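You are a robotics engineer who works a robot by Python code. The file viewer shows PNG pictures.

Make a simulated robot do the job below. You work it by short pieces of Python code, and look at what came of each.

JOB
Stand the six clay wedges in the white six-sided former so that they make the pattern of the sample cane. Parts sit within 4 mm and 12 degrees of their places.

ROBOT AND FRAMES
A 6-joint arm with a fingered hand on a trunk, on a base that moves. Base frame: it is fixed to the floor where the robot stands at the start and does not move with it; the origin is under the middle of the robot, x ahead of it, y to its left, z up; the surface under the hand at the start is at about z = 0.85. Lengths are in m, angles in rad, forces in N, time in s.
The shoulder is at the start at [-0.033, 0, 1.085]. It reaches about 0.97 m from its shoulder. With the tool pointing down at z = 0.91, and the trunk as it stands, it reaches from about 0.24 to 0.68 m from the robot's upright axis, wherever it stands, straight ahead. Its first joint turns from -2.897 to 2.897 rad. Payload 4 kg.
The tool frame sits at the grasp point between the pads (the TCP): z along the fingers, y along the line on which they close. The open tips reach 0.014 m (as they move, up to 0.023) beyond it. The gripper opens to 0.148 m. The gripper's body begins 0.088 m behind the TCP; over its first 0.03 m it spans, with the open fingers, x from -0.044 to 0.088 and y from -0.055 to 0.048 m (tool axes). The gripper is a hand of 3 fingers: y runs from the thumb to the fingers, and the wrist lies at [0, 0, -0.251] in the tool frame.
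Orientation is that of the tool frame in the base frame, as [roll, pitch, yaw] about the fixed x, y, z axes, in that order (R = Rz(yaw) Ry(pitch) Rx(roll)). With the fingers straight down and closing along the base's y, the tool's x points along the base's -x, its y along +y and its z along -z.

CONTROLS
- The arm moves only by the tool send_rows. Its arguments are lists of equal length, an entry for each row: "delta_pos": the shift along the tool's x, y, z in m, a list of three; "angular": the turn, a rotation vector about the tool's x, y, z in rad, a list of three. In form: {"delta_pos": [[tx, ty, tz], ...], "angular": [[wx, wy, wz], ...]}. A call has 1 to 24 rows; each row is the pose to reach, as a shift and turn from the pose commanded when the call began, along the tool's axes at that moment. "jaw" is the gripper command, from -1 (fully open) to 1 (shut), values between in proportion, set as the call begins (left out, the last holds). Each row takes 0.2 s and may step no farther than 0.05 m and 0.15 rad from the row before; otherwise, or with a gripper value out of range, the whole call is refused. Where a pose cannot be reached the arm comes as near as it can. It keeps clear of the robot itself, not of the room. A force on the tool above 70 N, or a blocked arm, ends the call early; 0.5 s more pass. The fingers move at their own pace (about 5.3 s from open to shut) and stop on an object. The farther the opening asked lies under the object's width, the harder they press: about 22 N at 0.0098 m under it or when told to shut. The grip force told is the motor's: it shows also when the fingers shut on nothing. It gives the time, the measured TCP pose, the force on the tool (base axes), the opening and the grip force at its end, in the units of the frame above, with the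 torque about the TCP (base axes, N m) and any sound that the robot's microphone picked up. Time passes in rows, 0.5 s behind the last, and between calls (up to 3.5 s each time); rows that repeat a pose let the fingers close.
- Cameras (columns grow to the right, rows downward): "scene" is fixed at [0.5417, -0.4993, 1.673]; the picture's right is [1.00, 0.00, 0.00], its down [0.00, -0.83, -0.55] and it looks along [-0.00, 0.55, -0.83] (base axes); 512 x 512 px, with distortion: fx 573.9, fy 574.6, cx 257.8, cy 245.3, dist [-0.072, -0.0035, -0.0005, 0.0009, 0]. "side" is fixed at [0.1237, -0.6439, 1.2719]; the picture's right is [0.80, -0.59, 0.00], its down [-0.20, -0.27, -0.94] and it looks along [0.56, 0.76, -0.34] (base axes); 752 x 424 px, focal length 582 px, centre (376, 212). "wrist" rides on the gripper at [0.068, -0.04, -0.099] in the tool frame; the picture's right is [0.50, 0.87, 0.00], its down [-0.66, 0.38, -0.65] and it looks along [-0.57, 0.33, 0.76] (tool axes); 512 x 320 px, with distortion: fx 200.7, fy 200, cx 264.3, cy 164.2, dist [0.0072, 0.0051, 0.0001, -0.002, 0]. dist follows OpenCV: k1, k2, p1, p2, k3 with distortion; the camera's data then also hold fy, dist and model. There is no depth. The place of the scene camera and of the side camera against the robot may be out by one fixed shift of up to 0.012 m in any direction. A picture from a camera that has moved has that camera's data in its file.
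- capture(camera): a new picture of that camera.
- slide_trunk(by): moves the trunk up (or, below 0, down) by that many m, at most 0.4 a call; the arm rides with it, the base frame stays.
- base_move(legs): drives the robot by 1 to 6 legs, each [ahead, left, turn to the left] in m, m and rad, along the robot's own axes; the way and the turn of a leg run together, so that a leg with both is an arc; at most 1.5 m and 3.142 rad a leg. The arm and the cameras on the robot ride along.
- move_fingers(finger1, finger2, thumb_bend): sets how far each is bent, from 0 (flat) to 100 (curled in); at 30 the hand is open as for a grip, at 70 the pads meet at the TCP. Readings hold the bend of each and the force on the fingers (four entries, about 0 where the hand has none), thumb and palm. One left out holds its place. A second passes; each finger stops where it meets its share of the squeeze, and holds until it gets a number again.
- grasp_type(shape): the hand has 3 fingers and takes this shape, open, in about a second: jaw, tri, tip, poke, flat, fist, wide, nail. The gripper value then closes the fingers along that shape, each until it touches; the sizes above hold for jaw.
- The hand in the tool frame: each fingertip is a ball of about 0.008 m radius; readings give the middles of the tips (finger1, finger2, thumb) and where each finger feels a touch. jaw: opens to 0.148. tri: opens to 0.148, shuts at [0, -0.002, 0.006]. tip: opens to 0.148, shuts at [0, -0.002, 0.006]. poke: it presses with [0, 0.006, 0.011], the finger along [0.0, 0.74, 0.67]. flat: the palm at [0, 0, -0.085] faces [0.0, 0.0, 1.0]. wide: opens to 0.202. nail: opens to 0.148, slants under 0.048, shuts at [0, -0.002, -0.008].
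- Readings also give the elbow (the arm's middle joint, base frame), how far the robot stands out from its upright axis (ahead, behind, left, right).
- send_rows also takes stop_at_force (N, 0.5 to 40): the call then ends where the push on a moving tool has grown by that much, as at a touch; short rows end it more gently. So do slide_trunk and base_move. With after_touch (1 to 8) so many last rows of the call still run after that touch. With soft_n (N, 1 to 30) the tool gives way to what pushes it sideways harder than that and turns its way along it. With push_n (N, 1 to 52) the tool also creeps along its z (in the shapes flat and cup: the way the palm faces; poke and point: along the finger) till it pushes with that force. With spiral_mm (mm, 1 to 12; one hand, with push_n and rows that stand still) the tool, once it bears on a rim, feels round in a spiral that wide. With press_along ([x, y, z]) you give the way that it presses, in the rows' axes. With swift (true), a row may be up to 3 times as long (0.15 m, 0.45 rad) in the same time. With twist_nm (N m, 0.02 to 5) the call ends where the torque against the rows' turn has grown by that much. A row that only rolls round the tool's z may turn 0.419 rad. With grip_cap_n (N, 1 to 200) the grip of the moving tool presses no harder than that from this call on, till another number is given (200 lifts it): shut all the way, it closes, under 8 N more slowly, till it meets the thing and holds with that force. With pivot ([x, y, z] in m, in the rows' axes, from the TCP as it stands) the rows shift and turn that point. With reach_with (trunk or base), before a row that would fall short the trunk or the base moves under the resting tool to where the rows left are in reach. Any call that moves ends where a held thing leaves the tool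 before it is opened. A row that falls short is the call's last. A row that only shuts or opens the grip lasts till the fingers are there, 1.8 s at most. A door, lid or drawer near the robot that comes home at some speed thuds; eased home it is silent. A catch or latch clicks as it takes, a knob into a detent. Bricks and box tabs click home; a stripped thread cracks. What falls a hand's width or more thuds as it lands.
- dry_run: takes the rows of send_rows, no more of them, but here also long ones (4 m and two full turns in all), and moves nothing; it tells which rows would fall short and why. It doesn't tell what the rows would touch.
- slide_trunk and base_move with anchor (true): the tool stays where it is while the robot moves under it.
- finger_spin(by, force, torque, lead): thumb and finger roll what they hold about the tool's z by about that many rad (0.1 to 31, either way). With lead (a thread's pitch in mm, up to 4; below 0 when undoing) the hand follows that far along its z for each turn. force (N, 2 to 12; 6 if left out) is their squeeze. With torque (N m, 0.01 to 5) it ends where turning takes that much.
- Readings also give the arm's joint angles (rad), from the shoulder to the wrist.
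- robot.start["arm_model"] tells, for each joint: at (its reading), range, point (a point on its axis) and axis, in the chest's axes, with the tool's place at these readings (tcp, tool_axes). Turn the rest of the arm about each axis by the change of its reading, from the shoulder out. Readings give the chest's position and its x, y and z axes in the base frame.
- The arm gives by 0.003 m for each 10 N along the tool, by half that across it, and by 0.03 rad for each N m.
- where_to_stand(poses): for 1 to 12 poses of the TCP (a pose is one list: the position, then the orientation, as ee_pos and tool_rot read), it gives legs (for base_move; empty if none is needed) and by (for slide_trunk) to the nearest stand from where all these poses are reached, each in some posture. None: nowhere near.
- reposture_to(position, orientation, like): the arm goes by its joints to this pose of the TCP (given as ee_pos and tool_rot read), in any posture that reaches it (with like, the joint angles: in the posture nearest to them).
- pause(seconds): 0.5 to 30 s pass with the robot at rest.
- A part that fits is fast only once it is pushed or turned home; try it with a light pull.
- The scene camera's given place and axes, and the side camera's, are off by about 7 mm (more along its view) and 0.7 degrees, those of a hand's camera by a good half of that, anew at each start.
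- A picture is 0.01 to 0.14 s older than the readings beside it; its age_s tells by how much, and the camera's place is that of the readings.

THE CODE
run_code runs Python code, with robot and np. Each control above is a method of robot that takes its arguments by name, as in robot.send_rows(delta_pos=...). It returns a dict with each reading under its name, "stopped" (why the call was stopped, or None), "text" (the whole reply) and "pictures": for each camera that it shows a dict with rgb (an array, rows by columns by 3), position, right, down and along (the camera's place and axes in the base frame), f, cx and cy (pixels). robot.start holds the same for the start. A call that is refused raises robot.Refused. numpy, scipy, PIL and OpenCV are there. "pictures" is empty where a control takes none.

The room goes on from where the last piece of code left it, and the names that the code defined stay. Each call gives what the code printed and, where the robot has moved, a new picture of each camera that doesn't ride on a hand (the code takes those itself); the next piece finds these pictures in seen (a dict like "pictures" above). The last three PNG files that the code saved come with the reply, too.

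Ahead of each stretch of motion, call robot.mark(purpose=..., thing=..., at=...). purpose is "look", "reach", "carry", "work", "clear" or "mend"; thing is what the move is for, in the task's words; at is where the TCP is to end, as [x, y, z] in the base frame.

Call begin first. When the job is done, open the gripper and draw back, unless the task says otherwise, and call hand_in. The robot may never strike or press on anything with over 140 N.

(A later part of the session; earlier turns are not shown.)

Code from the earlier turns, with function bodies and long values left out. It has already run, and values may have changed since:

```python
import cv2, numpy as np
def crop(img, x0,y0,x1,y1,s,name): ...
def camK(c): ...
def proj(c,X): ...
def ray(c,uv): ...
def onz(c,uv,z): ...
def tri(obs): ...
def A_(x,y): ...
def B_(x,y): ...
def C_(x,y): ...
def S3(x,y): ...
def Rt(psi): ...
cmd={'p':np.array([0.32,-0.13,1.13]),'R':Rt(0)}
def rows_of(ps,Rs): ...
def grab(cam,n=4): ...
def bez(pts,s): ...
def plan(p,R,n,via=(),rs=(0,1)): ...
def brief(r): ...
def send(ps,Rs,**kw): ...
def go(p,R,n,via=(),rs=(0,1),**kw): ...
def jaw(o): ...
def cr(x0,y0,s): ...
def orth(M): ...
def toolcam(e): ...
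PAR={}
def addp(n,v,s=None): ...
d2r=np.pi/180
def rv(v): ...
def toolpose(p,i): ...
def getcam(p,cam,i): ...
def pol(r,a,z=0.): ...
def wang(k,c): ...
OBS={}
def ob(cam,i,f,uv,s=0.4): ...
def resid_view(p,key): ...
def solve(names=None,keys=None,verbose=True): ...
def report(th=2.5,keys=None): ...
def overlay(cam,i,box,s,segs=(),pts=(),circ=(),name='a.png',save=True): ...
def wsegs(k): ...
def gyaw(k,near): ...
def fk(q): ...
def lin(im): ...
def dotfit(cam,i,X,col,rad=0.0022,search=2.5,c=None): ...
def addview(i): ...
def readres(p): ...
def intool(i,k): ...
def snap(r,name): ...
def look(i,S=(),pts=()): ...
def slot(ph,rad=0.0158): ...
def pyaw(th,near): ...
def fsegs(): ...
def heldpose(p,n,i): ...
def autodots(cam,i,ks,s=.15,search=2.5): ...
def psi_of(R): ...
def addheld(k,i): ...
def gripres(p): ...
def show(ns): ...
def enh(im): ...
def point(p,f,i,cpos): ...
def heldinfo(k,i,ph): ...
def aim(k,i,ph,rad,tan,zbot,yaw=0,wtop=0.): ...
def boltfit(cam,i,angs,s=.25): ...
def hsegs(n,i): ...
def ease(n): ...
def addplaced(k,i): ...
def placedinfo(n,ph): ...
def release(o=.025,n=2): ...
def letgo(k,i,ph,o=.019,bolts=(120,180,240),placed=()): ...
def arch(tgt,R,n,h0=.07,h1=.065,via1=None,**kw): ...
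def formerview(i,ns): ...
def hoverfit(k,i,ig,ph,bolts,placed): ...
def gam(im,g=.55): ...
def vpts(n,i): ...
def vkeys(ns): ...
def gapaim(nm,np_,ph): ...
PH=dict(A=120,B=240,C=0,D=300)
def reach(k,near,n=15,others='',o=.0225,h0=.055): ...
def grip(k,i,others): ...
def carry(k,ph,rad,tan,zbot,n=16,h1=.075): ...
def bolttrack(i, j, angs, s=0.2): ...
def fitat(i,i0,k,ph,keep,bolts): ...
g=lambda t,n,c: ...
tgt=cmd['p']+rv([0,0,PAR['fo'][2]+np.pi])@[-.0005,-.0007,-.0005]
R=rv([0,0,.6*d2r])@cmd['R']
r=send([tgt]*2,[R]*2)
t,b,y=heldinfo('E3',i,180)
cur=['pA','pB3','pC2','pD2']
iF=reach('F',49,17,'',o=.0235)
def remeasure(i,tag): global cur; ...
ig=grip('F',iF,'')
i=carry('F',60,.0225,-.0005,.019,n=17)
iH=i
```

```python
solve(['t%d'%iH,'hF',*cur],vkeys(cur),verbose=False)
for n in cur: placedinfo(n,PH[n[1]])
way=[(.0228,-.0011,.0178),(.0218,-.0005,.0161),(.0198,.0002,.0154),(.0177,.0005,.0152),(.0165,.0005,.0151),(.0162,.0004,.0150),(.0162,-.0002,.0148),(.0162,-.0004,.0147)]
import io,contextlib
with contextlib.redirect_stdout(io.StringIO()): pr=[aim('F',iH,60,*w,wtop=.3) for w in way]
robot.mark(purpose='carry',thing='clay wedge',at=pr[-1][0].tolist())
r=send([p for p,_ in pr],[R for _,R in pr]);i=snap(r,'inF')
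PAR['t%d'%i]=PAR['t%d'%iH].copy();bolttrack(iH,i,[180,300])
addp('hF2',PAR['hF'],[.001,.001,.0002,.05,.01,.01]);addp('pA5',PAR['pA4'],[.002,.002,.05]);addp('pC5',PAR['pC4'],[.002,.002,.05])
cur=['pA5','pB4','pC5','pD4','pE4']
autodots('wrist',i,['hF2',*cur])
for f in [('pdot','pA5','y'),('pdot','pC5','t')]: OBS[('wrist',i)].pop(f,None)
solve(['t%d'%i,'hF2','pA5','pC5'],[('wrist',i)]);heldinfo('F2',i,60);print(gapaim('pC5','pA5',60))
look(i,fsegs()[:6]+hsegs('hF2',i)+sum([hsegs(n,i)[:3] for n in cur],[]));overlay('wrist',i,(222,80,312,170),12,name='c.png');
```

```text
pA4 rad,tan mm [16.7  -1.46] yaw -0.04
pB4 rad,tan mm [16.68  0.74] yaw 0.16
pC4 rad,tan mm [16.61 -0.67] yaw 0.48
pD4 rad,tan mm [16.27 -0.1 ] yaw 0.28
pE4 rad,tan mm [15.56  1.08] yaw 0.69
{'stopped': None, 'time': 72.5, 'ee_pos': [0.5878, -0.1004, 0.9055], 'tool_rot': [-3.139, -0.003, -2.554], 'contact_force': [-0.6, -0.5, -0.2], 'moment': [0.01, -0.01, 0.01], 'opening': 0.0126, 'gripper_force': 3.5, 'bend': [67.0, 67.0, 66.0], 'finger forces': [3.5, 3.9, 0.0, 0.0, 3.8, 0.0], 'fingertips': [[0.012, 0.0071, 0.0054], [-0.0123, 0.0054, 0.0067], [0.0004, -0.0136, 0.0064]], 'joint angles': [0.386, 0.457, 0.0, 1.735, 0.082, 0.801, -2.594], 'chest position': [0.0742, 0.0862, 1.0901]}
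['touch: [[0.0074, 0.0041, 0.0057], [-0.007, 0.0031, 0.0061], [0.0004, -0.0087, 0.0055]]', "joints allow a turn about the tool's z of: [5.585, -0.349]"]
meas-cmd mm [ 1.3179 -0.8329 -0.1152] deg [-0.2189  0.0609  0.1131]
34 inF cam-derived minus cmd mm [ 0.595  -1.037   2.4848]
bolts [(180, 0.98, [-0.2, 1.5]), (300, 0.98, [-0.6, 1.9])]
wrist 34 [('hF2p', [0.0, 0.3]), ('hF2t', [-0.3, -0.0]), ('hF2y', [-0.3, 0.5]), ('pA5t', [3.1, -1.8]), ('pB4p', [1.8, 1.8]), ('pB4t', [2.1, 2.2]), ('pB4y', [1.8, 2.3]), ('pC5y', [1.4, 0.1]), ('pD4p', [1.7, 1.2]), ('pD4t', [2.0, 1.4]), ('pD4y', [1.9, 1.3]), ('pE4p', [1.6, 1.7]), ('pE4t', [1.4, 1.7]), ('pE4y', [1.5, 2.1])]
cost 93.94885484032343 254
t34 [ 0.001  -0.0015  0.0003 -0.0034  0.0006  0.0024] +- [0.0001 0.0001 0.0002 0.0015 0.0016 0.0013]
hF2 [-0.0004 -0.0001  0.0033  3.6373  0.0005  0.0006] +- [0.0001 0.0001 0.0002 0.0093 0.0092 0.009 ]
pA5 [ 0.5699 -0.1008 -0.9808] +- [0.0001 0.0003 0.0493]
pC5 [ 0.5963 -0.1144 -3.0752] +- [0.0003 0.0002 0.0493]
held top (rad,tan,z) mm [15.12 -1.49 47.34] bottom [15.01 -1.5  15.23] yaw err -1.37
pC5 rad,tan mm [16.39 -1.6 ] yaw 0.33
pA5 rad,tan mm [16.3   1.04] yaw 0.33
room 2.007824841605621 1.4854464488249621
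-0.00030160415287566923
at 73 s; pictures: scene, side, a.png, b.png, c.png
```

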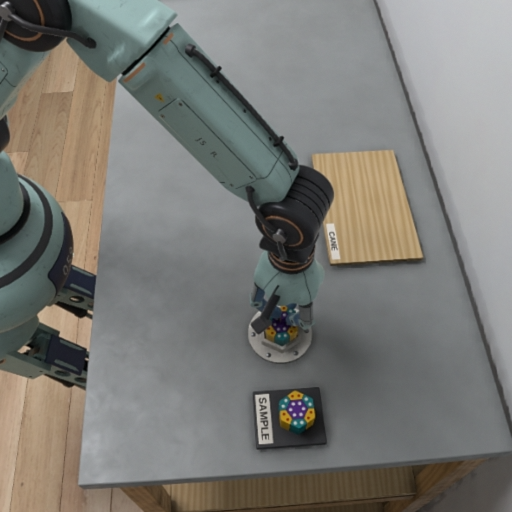

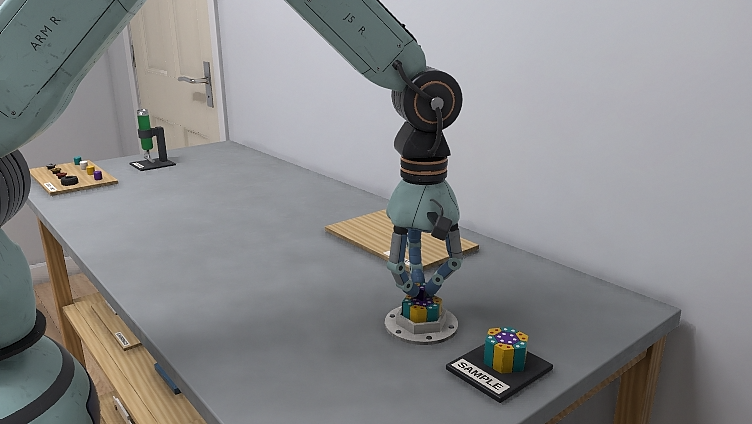

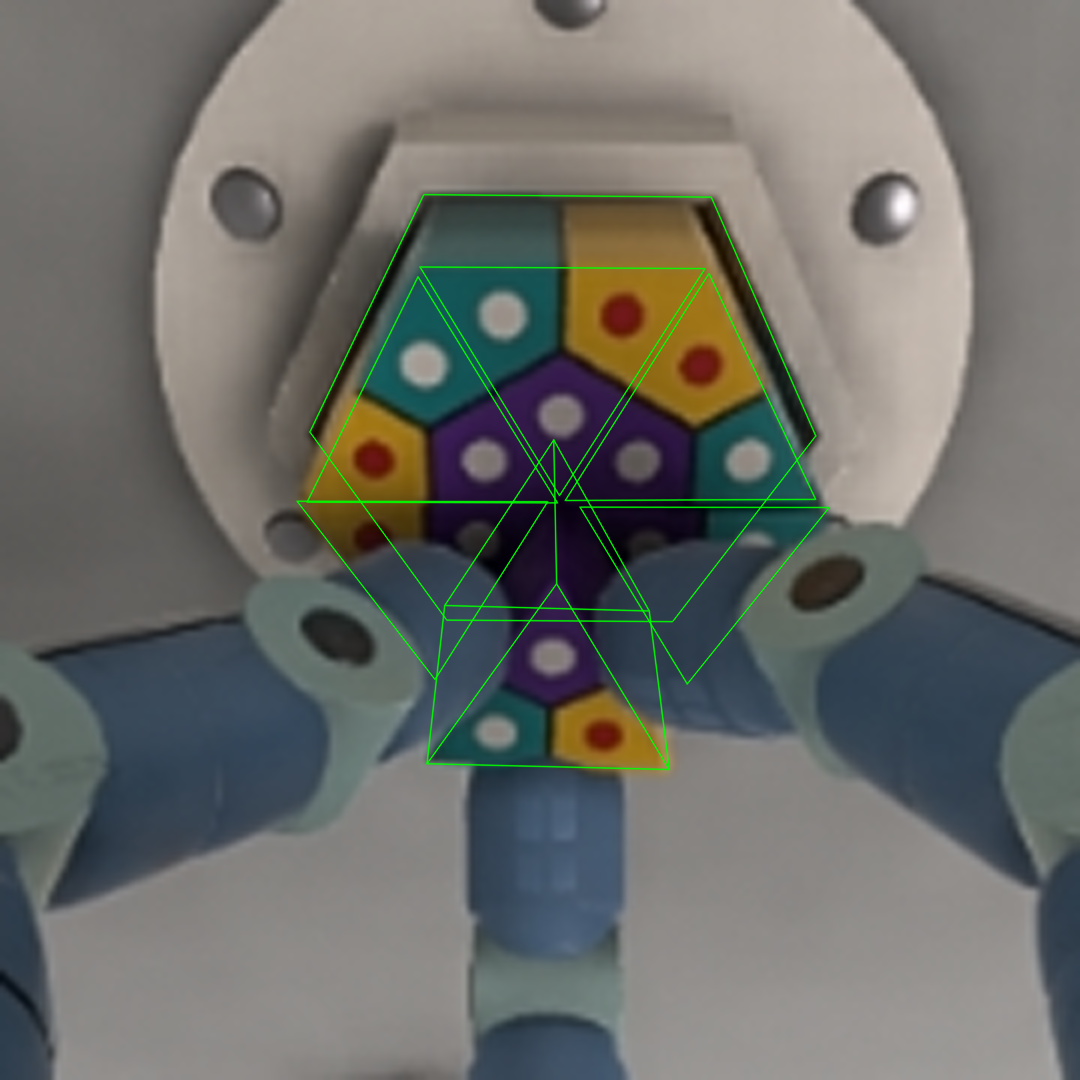

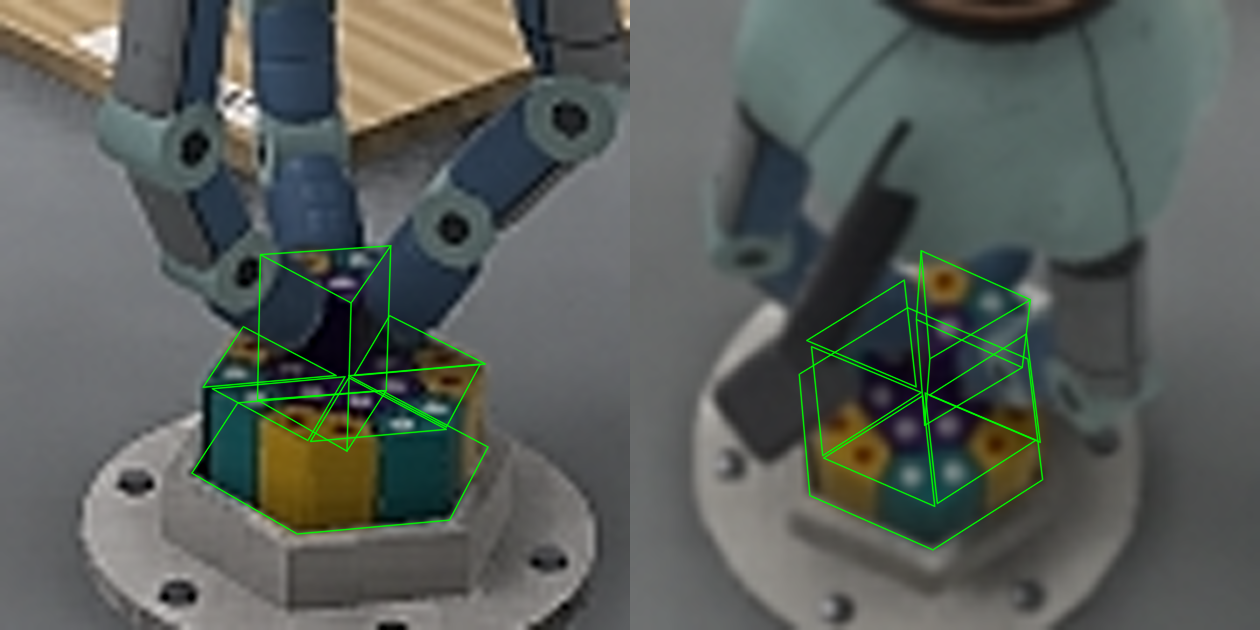

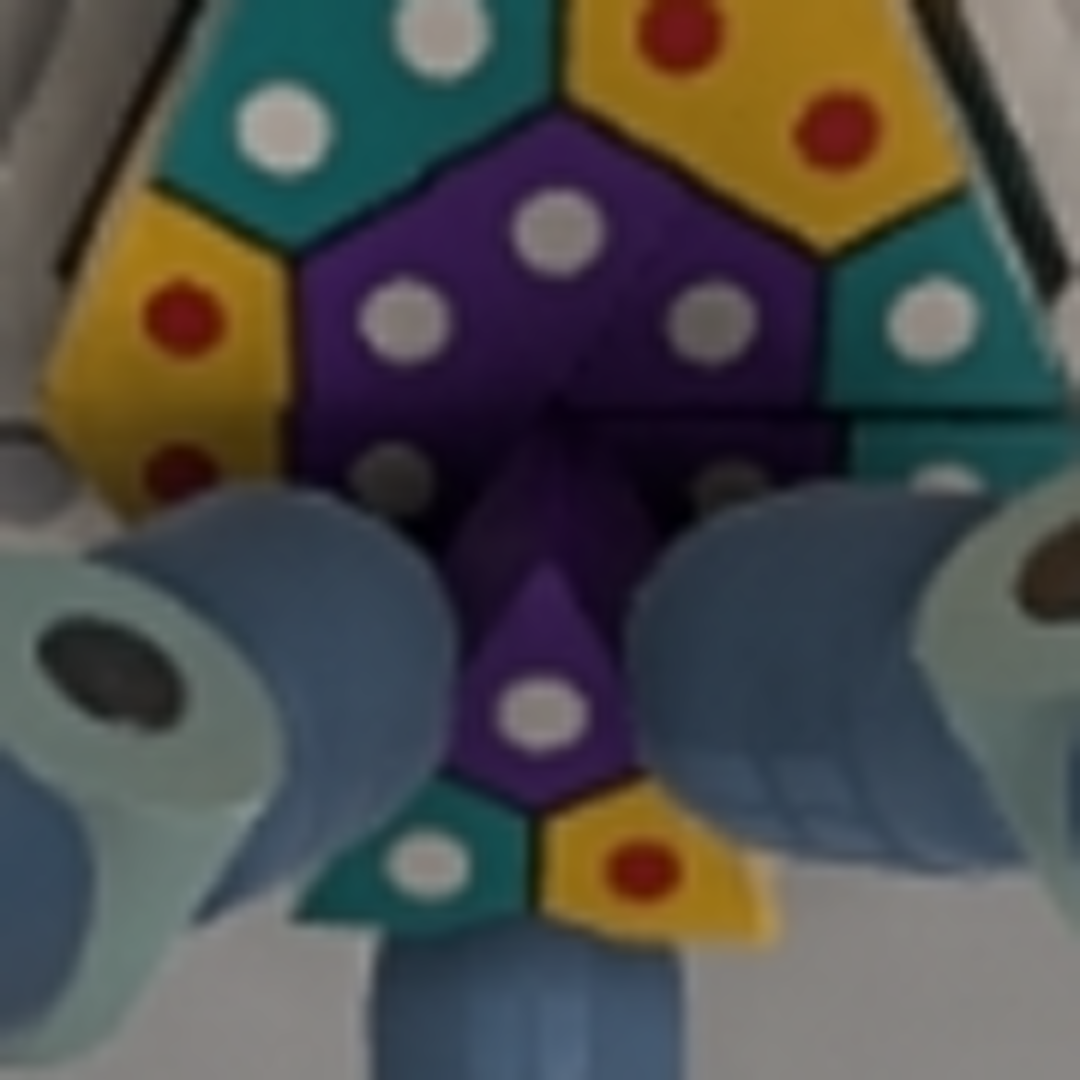

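```python
iI=i
tgt=cmd['p']+rv([0,0,PAR['fo'][2]+60*d2r])@[.0006,.0007,-.0003];R=rv([0,0,.8*d2r])@cmd['R']
r=send([tgt]*2,[R]*2);i=snap(r,'midF')
PAR['t%d'%i]=PAR['t%d'%iI].copy();bolttrack(iH,i,[180,300])
addp('hF3',PAR['hF2'],[.001,.001,.0002,.05,.01,.01]);autodots('wrist',i,['hF3','pB4','pD4','pE4']);solve(['t%d'%i,'hF3'],[('wrist',i)]);t,b,y=heldinfo('F3',i,60)
if .0152<t[0]<.0166 and abs(t[1]+.0004)<.0008 and b[2]>.0141:
    i=letgo('F3',i,60,bolts=(),placed=['pB4','pD4','pE4']);cur.append('pF3')
look(i,fsegs()[:6]+sum([hsegs(n,i)[:3] for n in cur],[]))
```

```text
{'stopped': None, 'time': 73.2, 'ee_pos': [0.5873, -0.1003, 0.9061], 'tool_rot': [-3.14, -0.003, -2.539], 'contact_force': [0.5, 0.3, -0.8], 'moment': [0.0, 0.02, 0.01], 'opening': 0.0131, 'gripper_force': 4.0, 'bend': [67.0, 67.0, 66.0], 'finger forces': [3.4, 3.5, 0.0, 0.0, 3.9, 0.1], 'fingertips': [[0.012, 0.0071, 0.0054], [-0.0123, 0.0054, 0.0067], [0.0004, -0.0136, 0.0064]], 'joint angles': [0.382, 0.454, 0.0, 1.74, 0.082, 0.798, -2.604], 'chest position': [0.0741, 0.0863, 1.0901]}
['touch: [[0.007, 0.0044, 0.0055], [-0.0071, 0.0034, 0.0062], [0.0001, -0.0083, 0.0058]]', "joints allow a turn about the tool's z of: [5.585, -0.349]"]
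meas-cmd mm [ 1.1762 -1.5824  0.7848] deg [-0.1725  0.0902  0.1725]
35 midF cam-derived minus cmd mm [ 0.9558 -0.1051  1.9848]
bolts [(180, 0.99, [0.7, -0.8]), (300, 0.98, [0.5, -0.4])]
wrist 35 [('hF3p', [-0.2, -0.1]), ('hF3t', [0.1, -0.1]), ('hF3y', [0.1, -0.1]), ('pB4p', [-1.3, -0.5]), ('pB4t', [-1.4, -0.5]), ('pB4y', [-1.4, -0.5]), ('pD4p', [-1.5, -1.1]), ('pD4t', [-1.5, -1.2]), ('pD4y', [-1.5, -1.0]), ('pE4p', [-1.3, -0.6]), ('pE4t', [-1.3, -0.6]), ('pE4y', [-1.5, -0.5])]
cost 90.72011728545726 250
t35 [ 0.0004 -0.0009  0.0006 -0.0024  0.0011  0.0025] +- [0.0001 0.0001 0.0002 0.0015 0.0015 0.0013]
hF3 [-0.0003 -0.0002  0.0033  3.648   0.0036  0.0018] +- [0.0001 0.0001 0.0002 0.0094 0.0092 0.009 ]
held top (rad,tan,z) mm [15.87  0.04 47.36] bottom [15.79  0.17 15.25] yaw err 0.04
{'stopped': None, 'time': 74.2, 'ee_pos': [0.5874, -0.1003, 0.9061], 'tool_rot': [3.141, -0.003, -2.539], 'contact_force': [-0.2, 0.2, 0.1], 'moment': [0.02, -0.01, 0.0], 'opening': 0.0184, 'gripper_force': 0.0, 'bend': [66.0, 65.0, 65.0], 'finger forces': [0.0, 0.1, 0.0, 0.0, 0.0, 0.0], 'fingertips': [[0.0138, 0.0084, 0.0056], [-0.015, 0.0079, 0.0056], [0.0001, -0.0175, 0.0062]], 'joint angles': [0.382, 0.454, 0.0, 1.74, 0.082, 0.798, -2.604], 'chest position': [0.0742, 0.0863, 1.0901]}
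['mean force: [-0.1, -0.19, -0.06]', "joints allow a turn about the tool's z of: [5.585, -0.349]"]
meas-cmd mm [ 1.2762 -1.5824  0.7848] deg [-0.0692  0.161   0.1723]
36 relF3 cam-derived minus cmd mm [ 1.1558 -0.1051  2.0848]
bolts 36 []
wrist 36 [('pF3p', [-0.9, -2.4]), ('pF3t', [-0.7, -2.0]), ('pF3y', [0.2, -2.7]), ('pB4p', [0.4, -0.2]), ('pB4t', [0.5, -0.2]), ('pB4y', [0.5, -0.2]), ('pD4p', [0.2, -0.8]), ('pD4t', [0.3, -0.9]), ('pD4y', [0.2, -0.7]), ('pE4p', [0.5, -0.4]), ('pE4t', [0.6, -0.5]), ('pE4y', [0.5, -0.4])]
cost 90.26122217318112 249
t36 [ 0.0008 -0.0007  0.0004 -0.0007  0.0013  0.0034] +- [0.0001 0.0001 0.0002 0.0016 0.0016 0.0014]
pF3 [ 0.5865 -0.1013 -1.9826] +- [0.0001 0.0001 0.0116]
pF3 rad,tan mm [14.16 -0.37] yaw 2.93
at 74 s; pictures: scene, side, a.png, b.png
```

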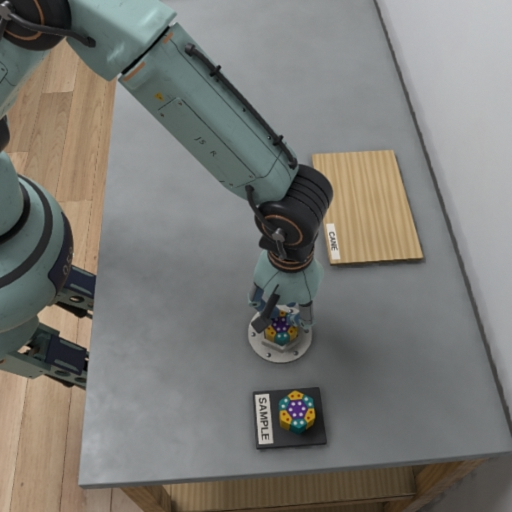

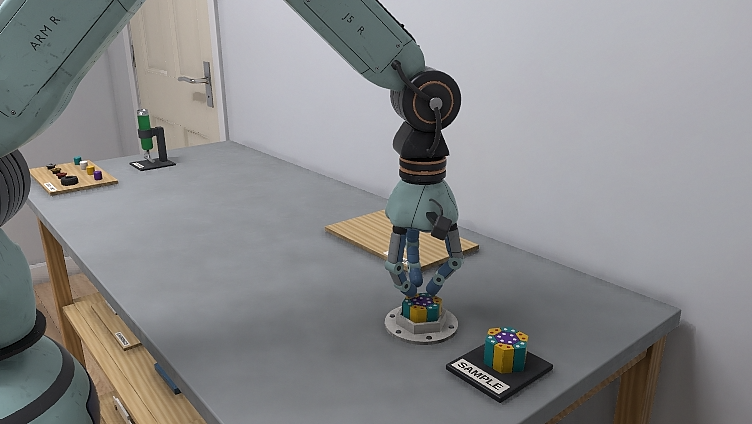

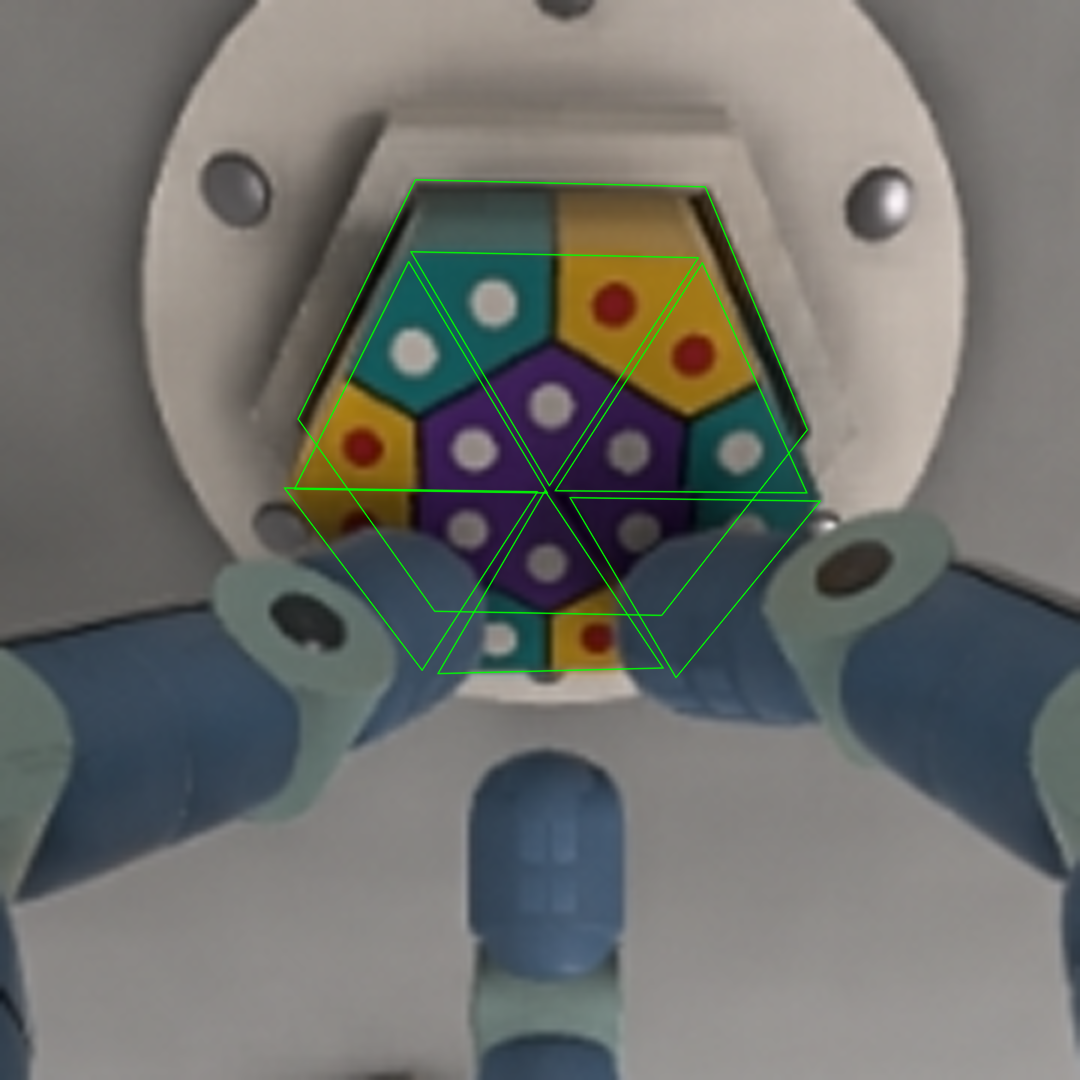

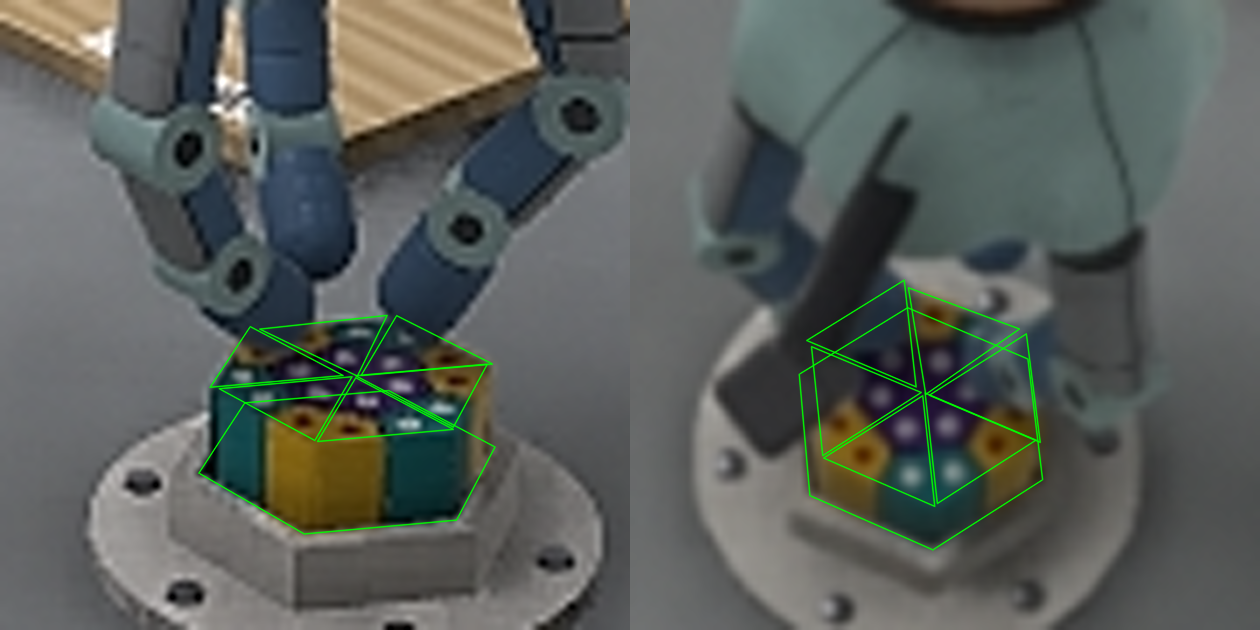

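```python
end=np.array([0.47,-0.02,1.06])
robot.mark(purpose='clear',thing='clay wedge',at=end.tolist())
r=send([cmd['p']+[0,0,z] for z in(.003,.012,.028)],[cmd['R']]*3);iU=snap(r,'upF')
r=go(end,cmd['R'],22,via=[cmd['p']+[0,0,.08]],jaw=-1);i=snap(r,'end')
new=[]
for n in cur: addp(n[:2]+'9',PAR[n],[.003,.003,.1]);new.append(n[:2]+'9')
cur=new
autodots('scene',i,cur,s=.12,search=1);autodots('wrist',iU,['pB9','pD9','pE9','pF9'],search=3);boltfit('wrist',iU,[180,300])
solve([*cur,'t%d'%iU],[('scene',i),('wrist',iU)],verbose=False);report(keys=[('scene',i),('wrist',iU)])
for n in cur: placedinfo(n,PH[n[1]])
formerview(i,cur)
overlay('scene',i,(235,295,345,455),7,name='a.png');overlay('side',i,(375,275,565,405),6,name='b.png');
```

```text
{'stopped': None, 'time': 75.3, 'ee_pos': [0.5867, -0.0993, 0.9341], 'tool_rot': [-3.14, -0.003, -2.539], 'contact_force': [0.0, 0.0, 0.1], 'moment': [0.0, 0.03, -0.01], 'opening': 0.0176, 'gripper_force': 0.1, 'bend': [65.0, 65.0, 65.0], 'finger forces': [0.0, 0.0, 0.0, 0.0, 0.0, 0.1], 'fingertips': [[0.0148, 0.0089, 0.0054], [-0.015, 0.0079, 0.0056], [0.0001, -0.0175, 0.0062]], 'joint angles': [0.386, 0.41, 0.0, 1.723, 0.079, 0.859, -2.601], 'chest position': [0.0742, 0.0863, 1.0901]}
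["joints allow a turn about the tool's z of: [5.585, -0.349]"]
meas-cmd mm [ 0.5762 -0.5824  0.7848] deg [-0.1725  0.0902  0.1725]
37 upF cam-derived minus cmd mm [0.0558 0.0949 1.5848]
{'stopped': None, 'time': 81.0, 'ee_pos': [0.4709, -0.0203, 1.0609], 'tool_rot': [-3.14, -0.003, -2.539], 'contact_force': [0.3, 0.2, 0.3], 'moment': [0.01, 0.0, -0.05], 'opening': 0.1467, 'gripper_force': 0.0, 'bend': [30.0, 30.0, 31.0], 'finger forces': [0.0, 0.1, 0.0, 0.0, 0.0, 0.0], 'fingertips': [[0.0706, 0.0406, 0.0058], [-0.0708, 0.0411, 0.006], [0.0002, -0.0819, 0.0058]], 'joint angles': [0.319, -0.079, 0.0, 2.03, 0.058, 1.037, -2.513], 'chest position': [0.0742, 0.0863, 1.0901]}
["joints allow a turn about the tool's z of: [5.411, -0.349]"]
meas-cmd mm [ 0.9 -0.3  0.9] deg [-0.1725  0.0902  0.1725]
38 end cam-derived minus cmd mm [1.3796 0.0773 0.9   ]
scene 38 [('pA9p', [-0.2, 0.3]), ('pA9t', [-0.1, 0.3]), ('pA9y', [-0.2, 0.1]), ('pB9p', [-0.0, -0.0]), ('pB9t', [-0.1, -0.1]), ('pB9y', [0.0, 0.1]), ('pC9p', [0.1, -0.2]), ('pC9t', [0.2, -0.0]), ('pC9y', [-0.0, -0.0]), ('pD9p', [-0.1, 0.3]), ('pD9t', [0.0, 0.2]), ('pD9y', [0.0, 0.2]), ('pE9p', [-0.2, 0.1]), ('pE9t', [-0.1, 0.2]), ('pE9y', [-0.0, 0.1]), ('pF9p', [0.0, -0.0]), ('pF9t', [0.1, 0.1]), ('pF9y', [0.1, 0.0])]
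wrist 37 [('pB9p', [1.2, 0.7]), ('pB9t', [1.4, 0.8]), ('pB9y', [1.3, 0.8]), ('pD9p', [1.1, 0.1]), ('pD9t', [1.3, 0.2]), ('pD9y', [1.1, 0.1]), ('pE9p', [1.2, 0.5]), ('pE9t', [1.1, 0.5]), ('pE9y', [1.3, 0.5]), ('pF9p', [1.1, 0.4]), ('pF9t', [0.7, 0.3]), ('pF9y', [0.8, 0.6])]
bolts 37 [(180, [0.3, 0.8])]
('scene', 38) rms 0.05 []
('wrist', 37) rms 0.11 []
pA9 rad,tan mm [16.12  1.46] yaw 0.84
pB9 rad,tan mm [16.66  0.72] yaw 0.27
pC9 rad,tan mm [16.55 -1.49] yaw -1.19
pD9 rad,tan mm [16.52 -0.36] yaw 0.26
pE9 rad,tan mm [15.7   1.19] yaw 0.85
pF9 rad,tan mm [14.11 -0.51] yaw 1.84
at 81 s; pictures: scene, side, c.png, a.png, b.png
```

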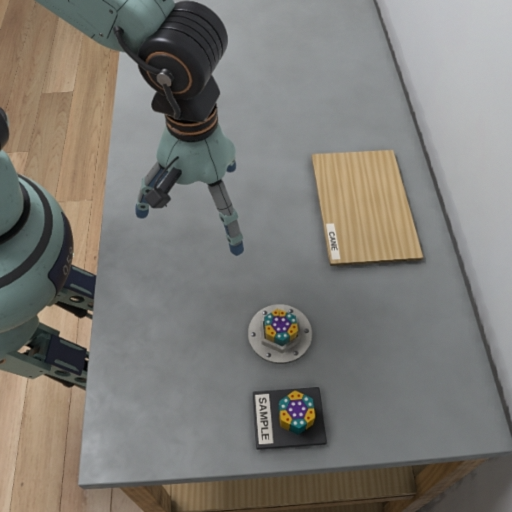

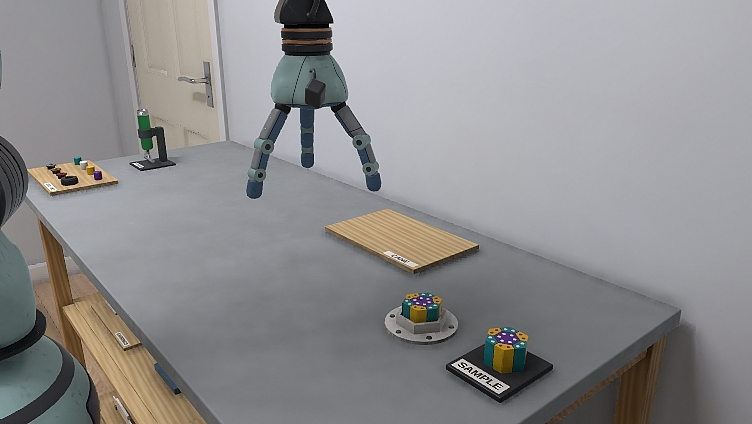

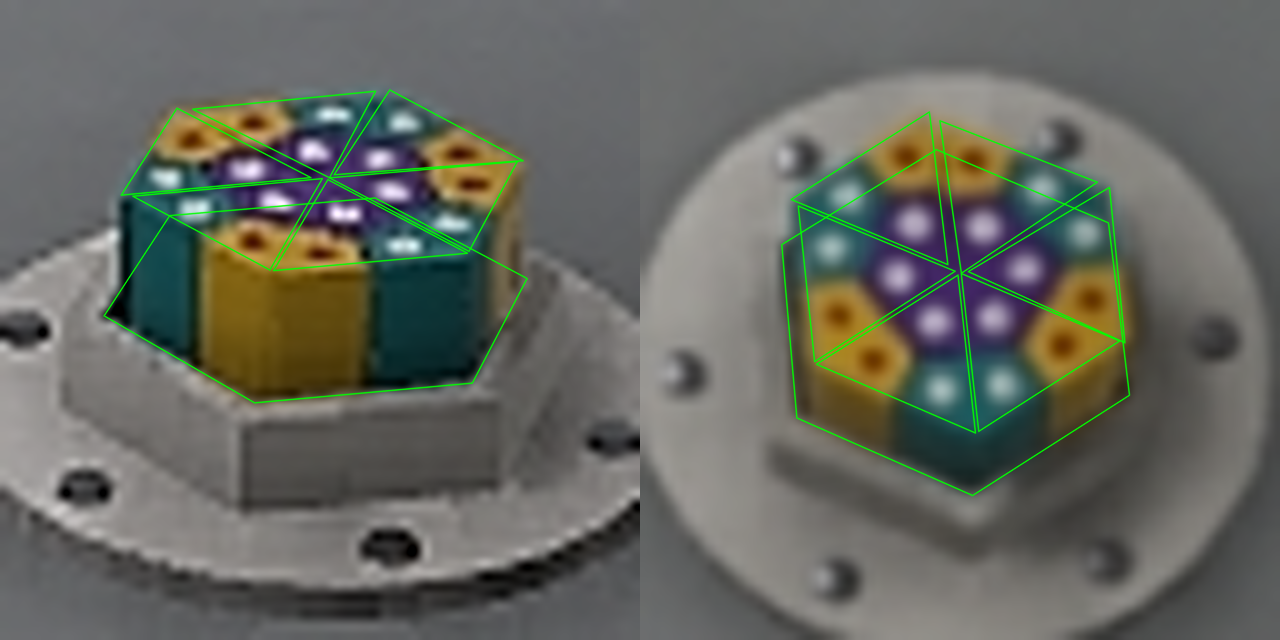

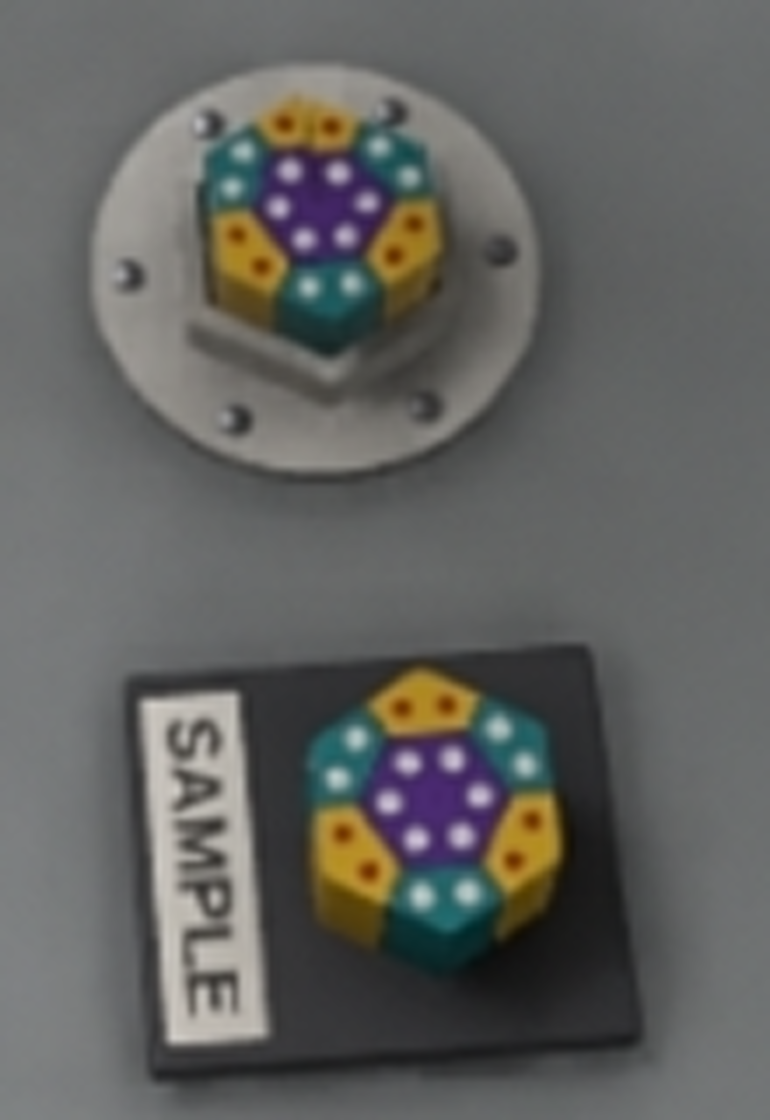

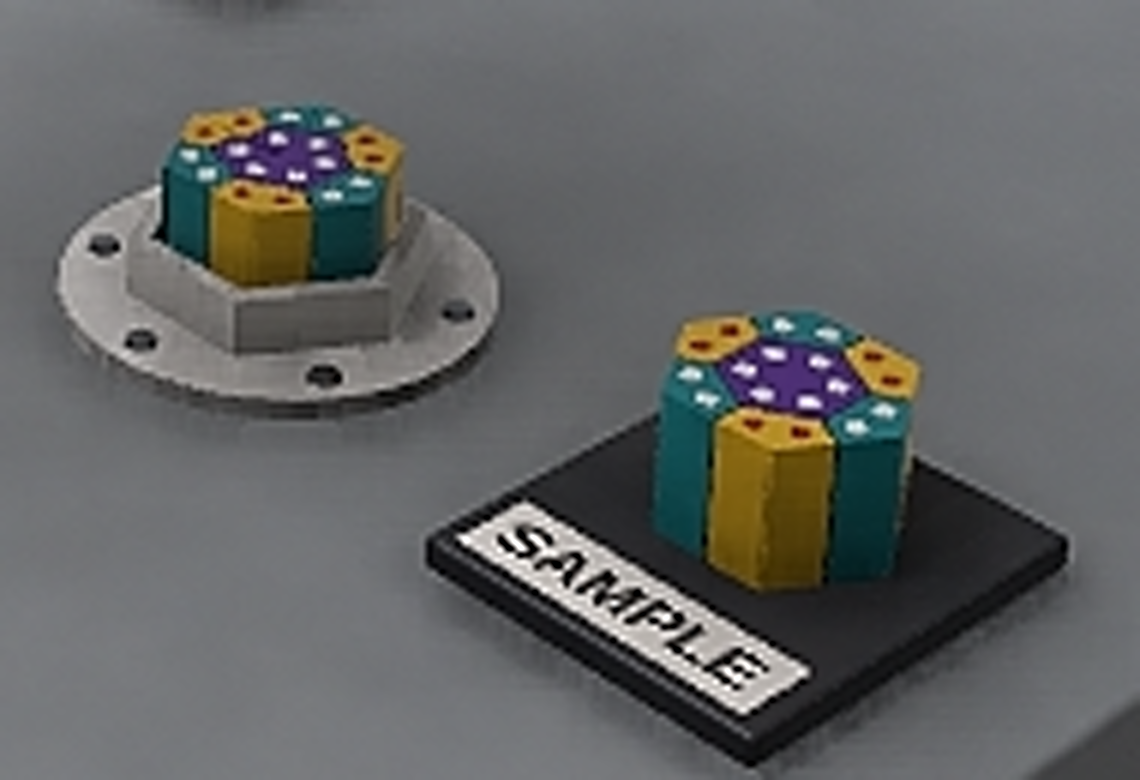

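Request:
hand_in()

```text
Handed in.
```

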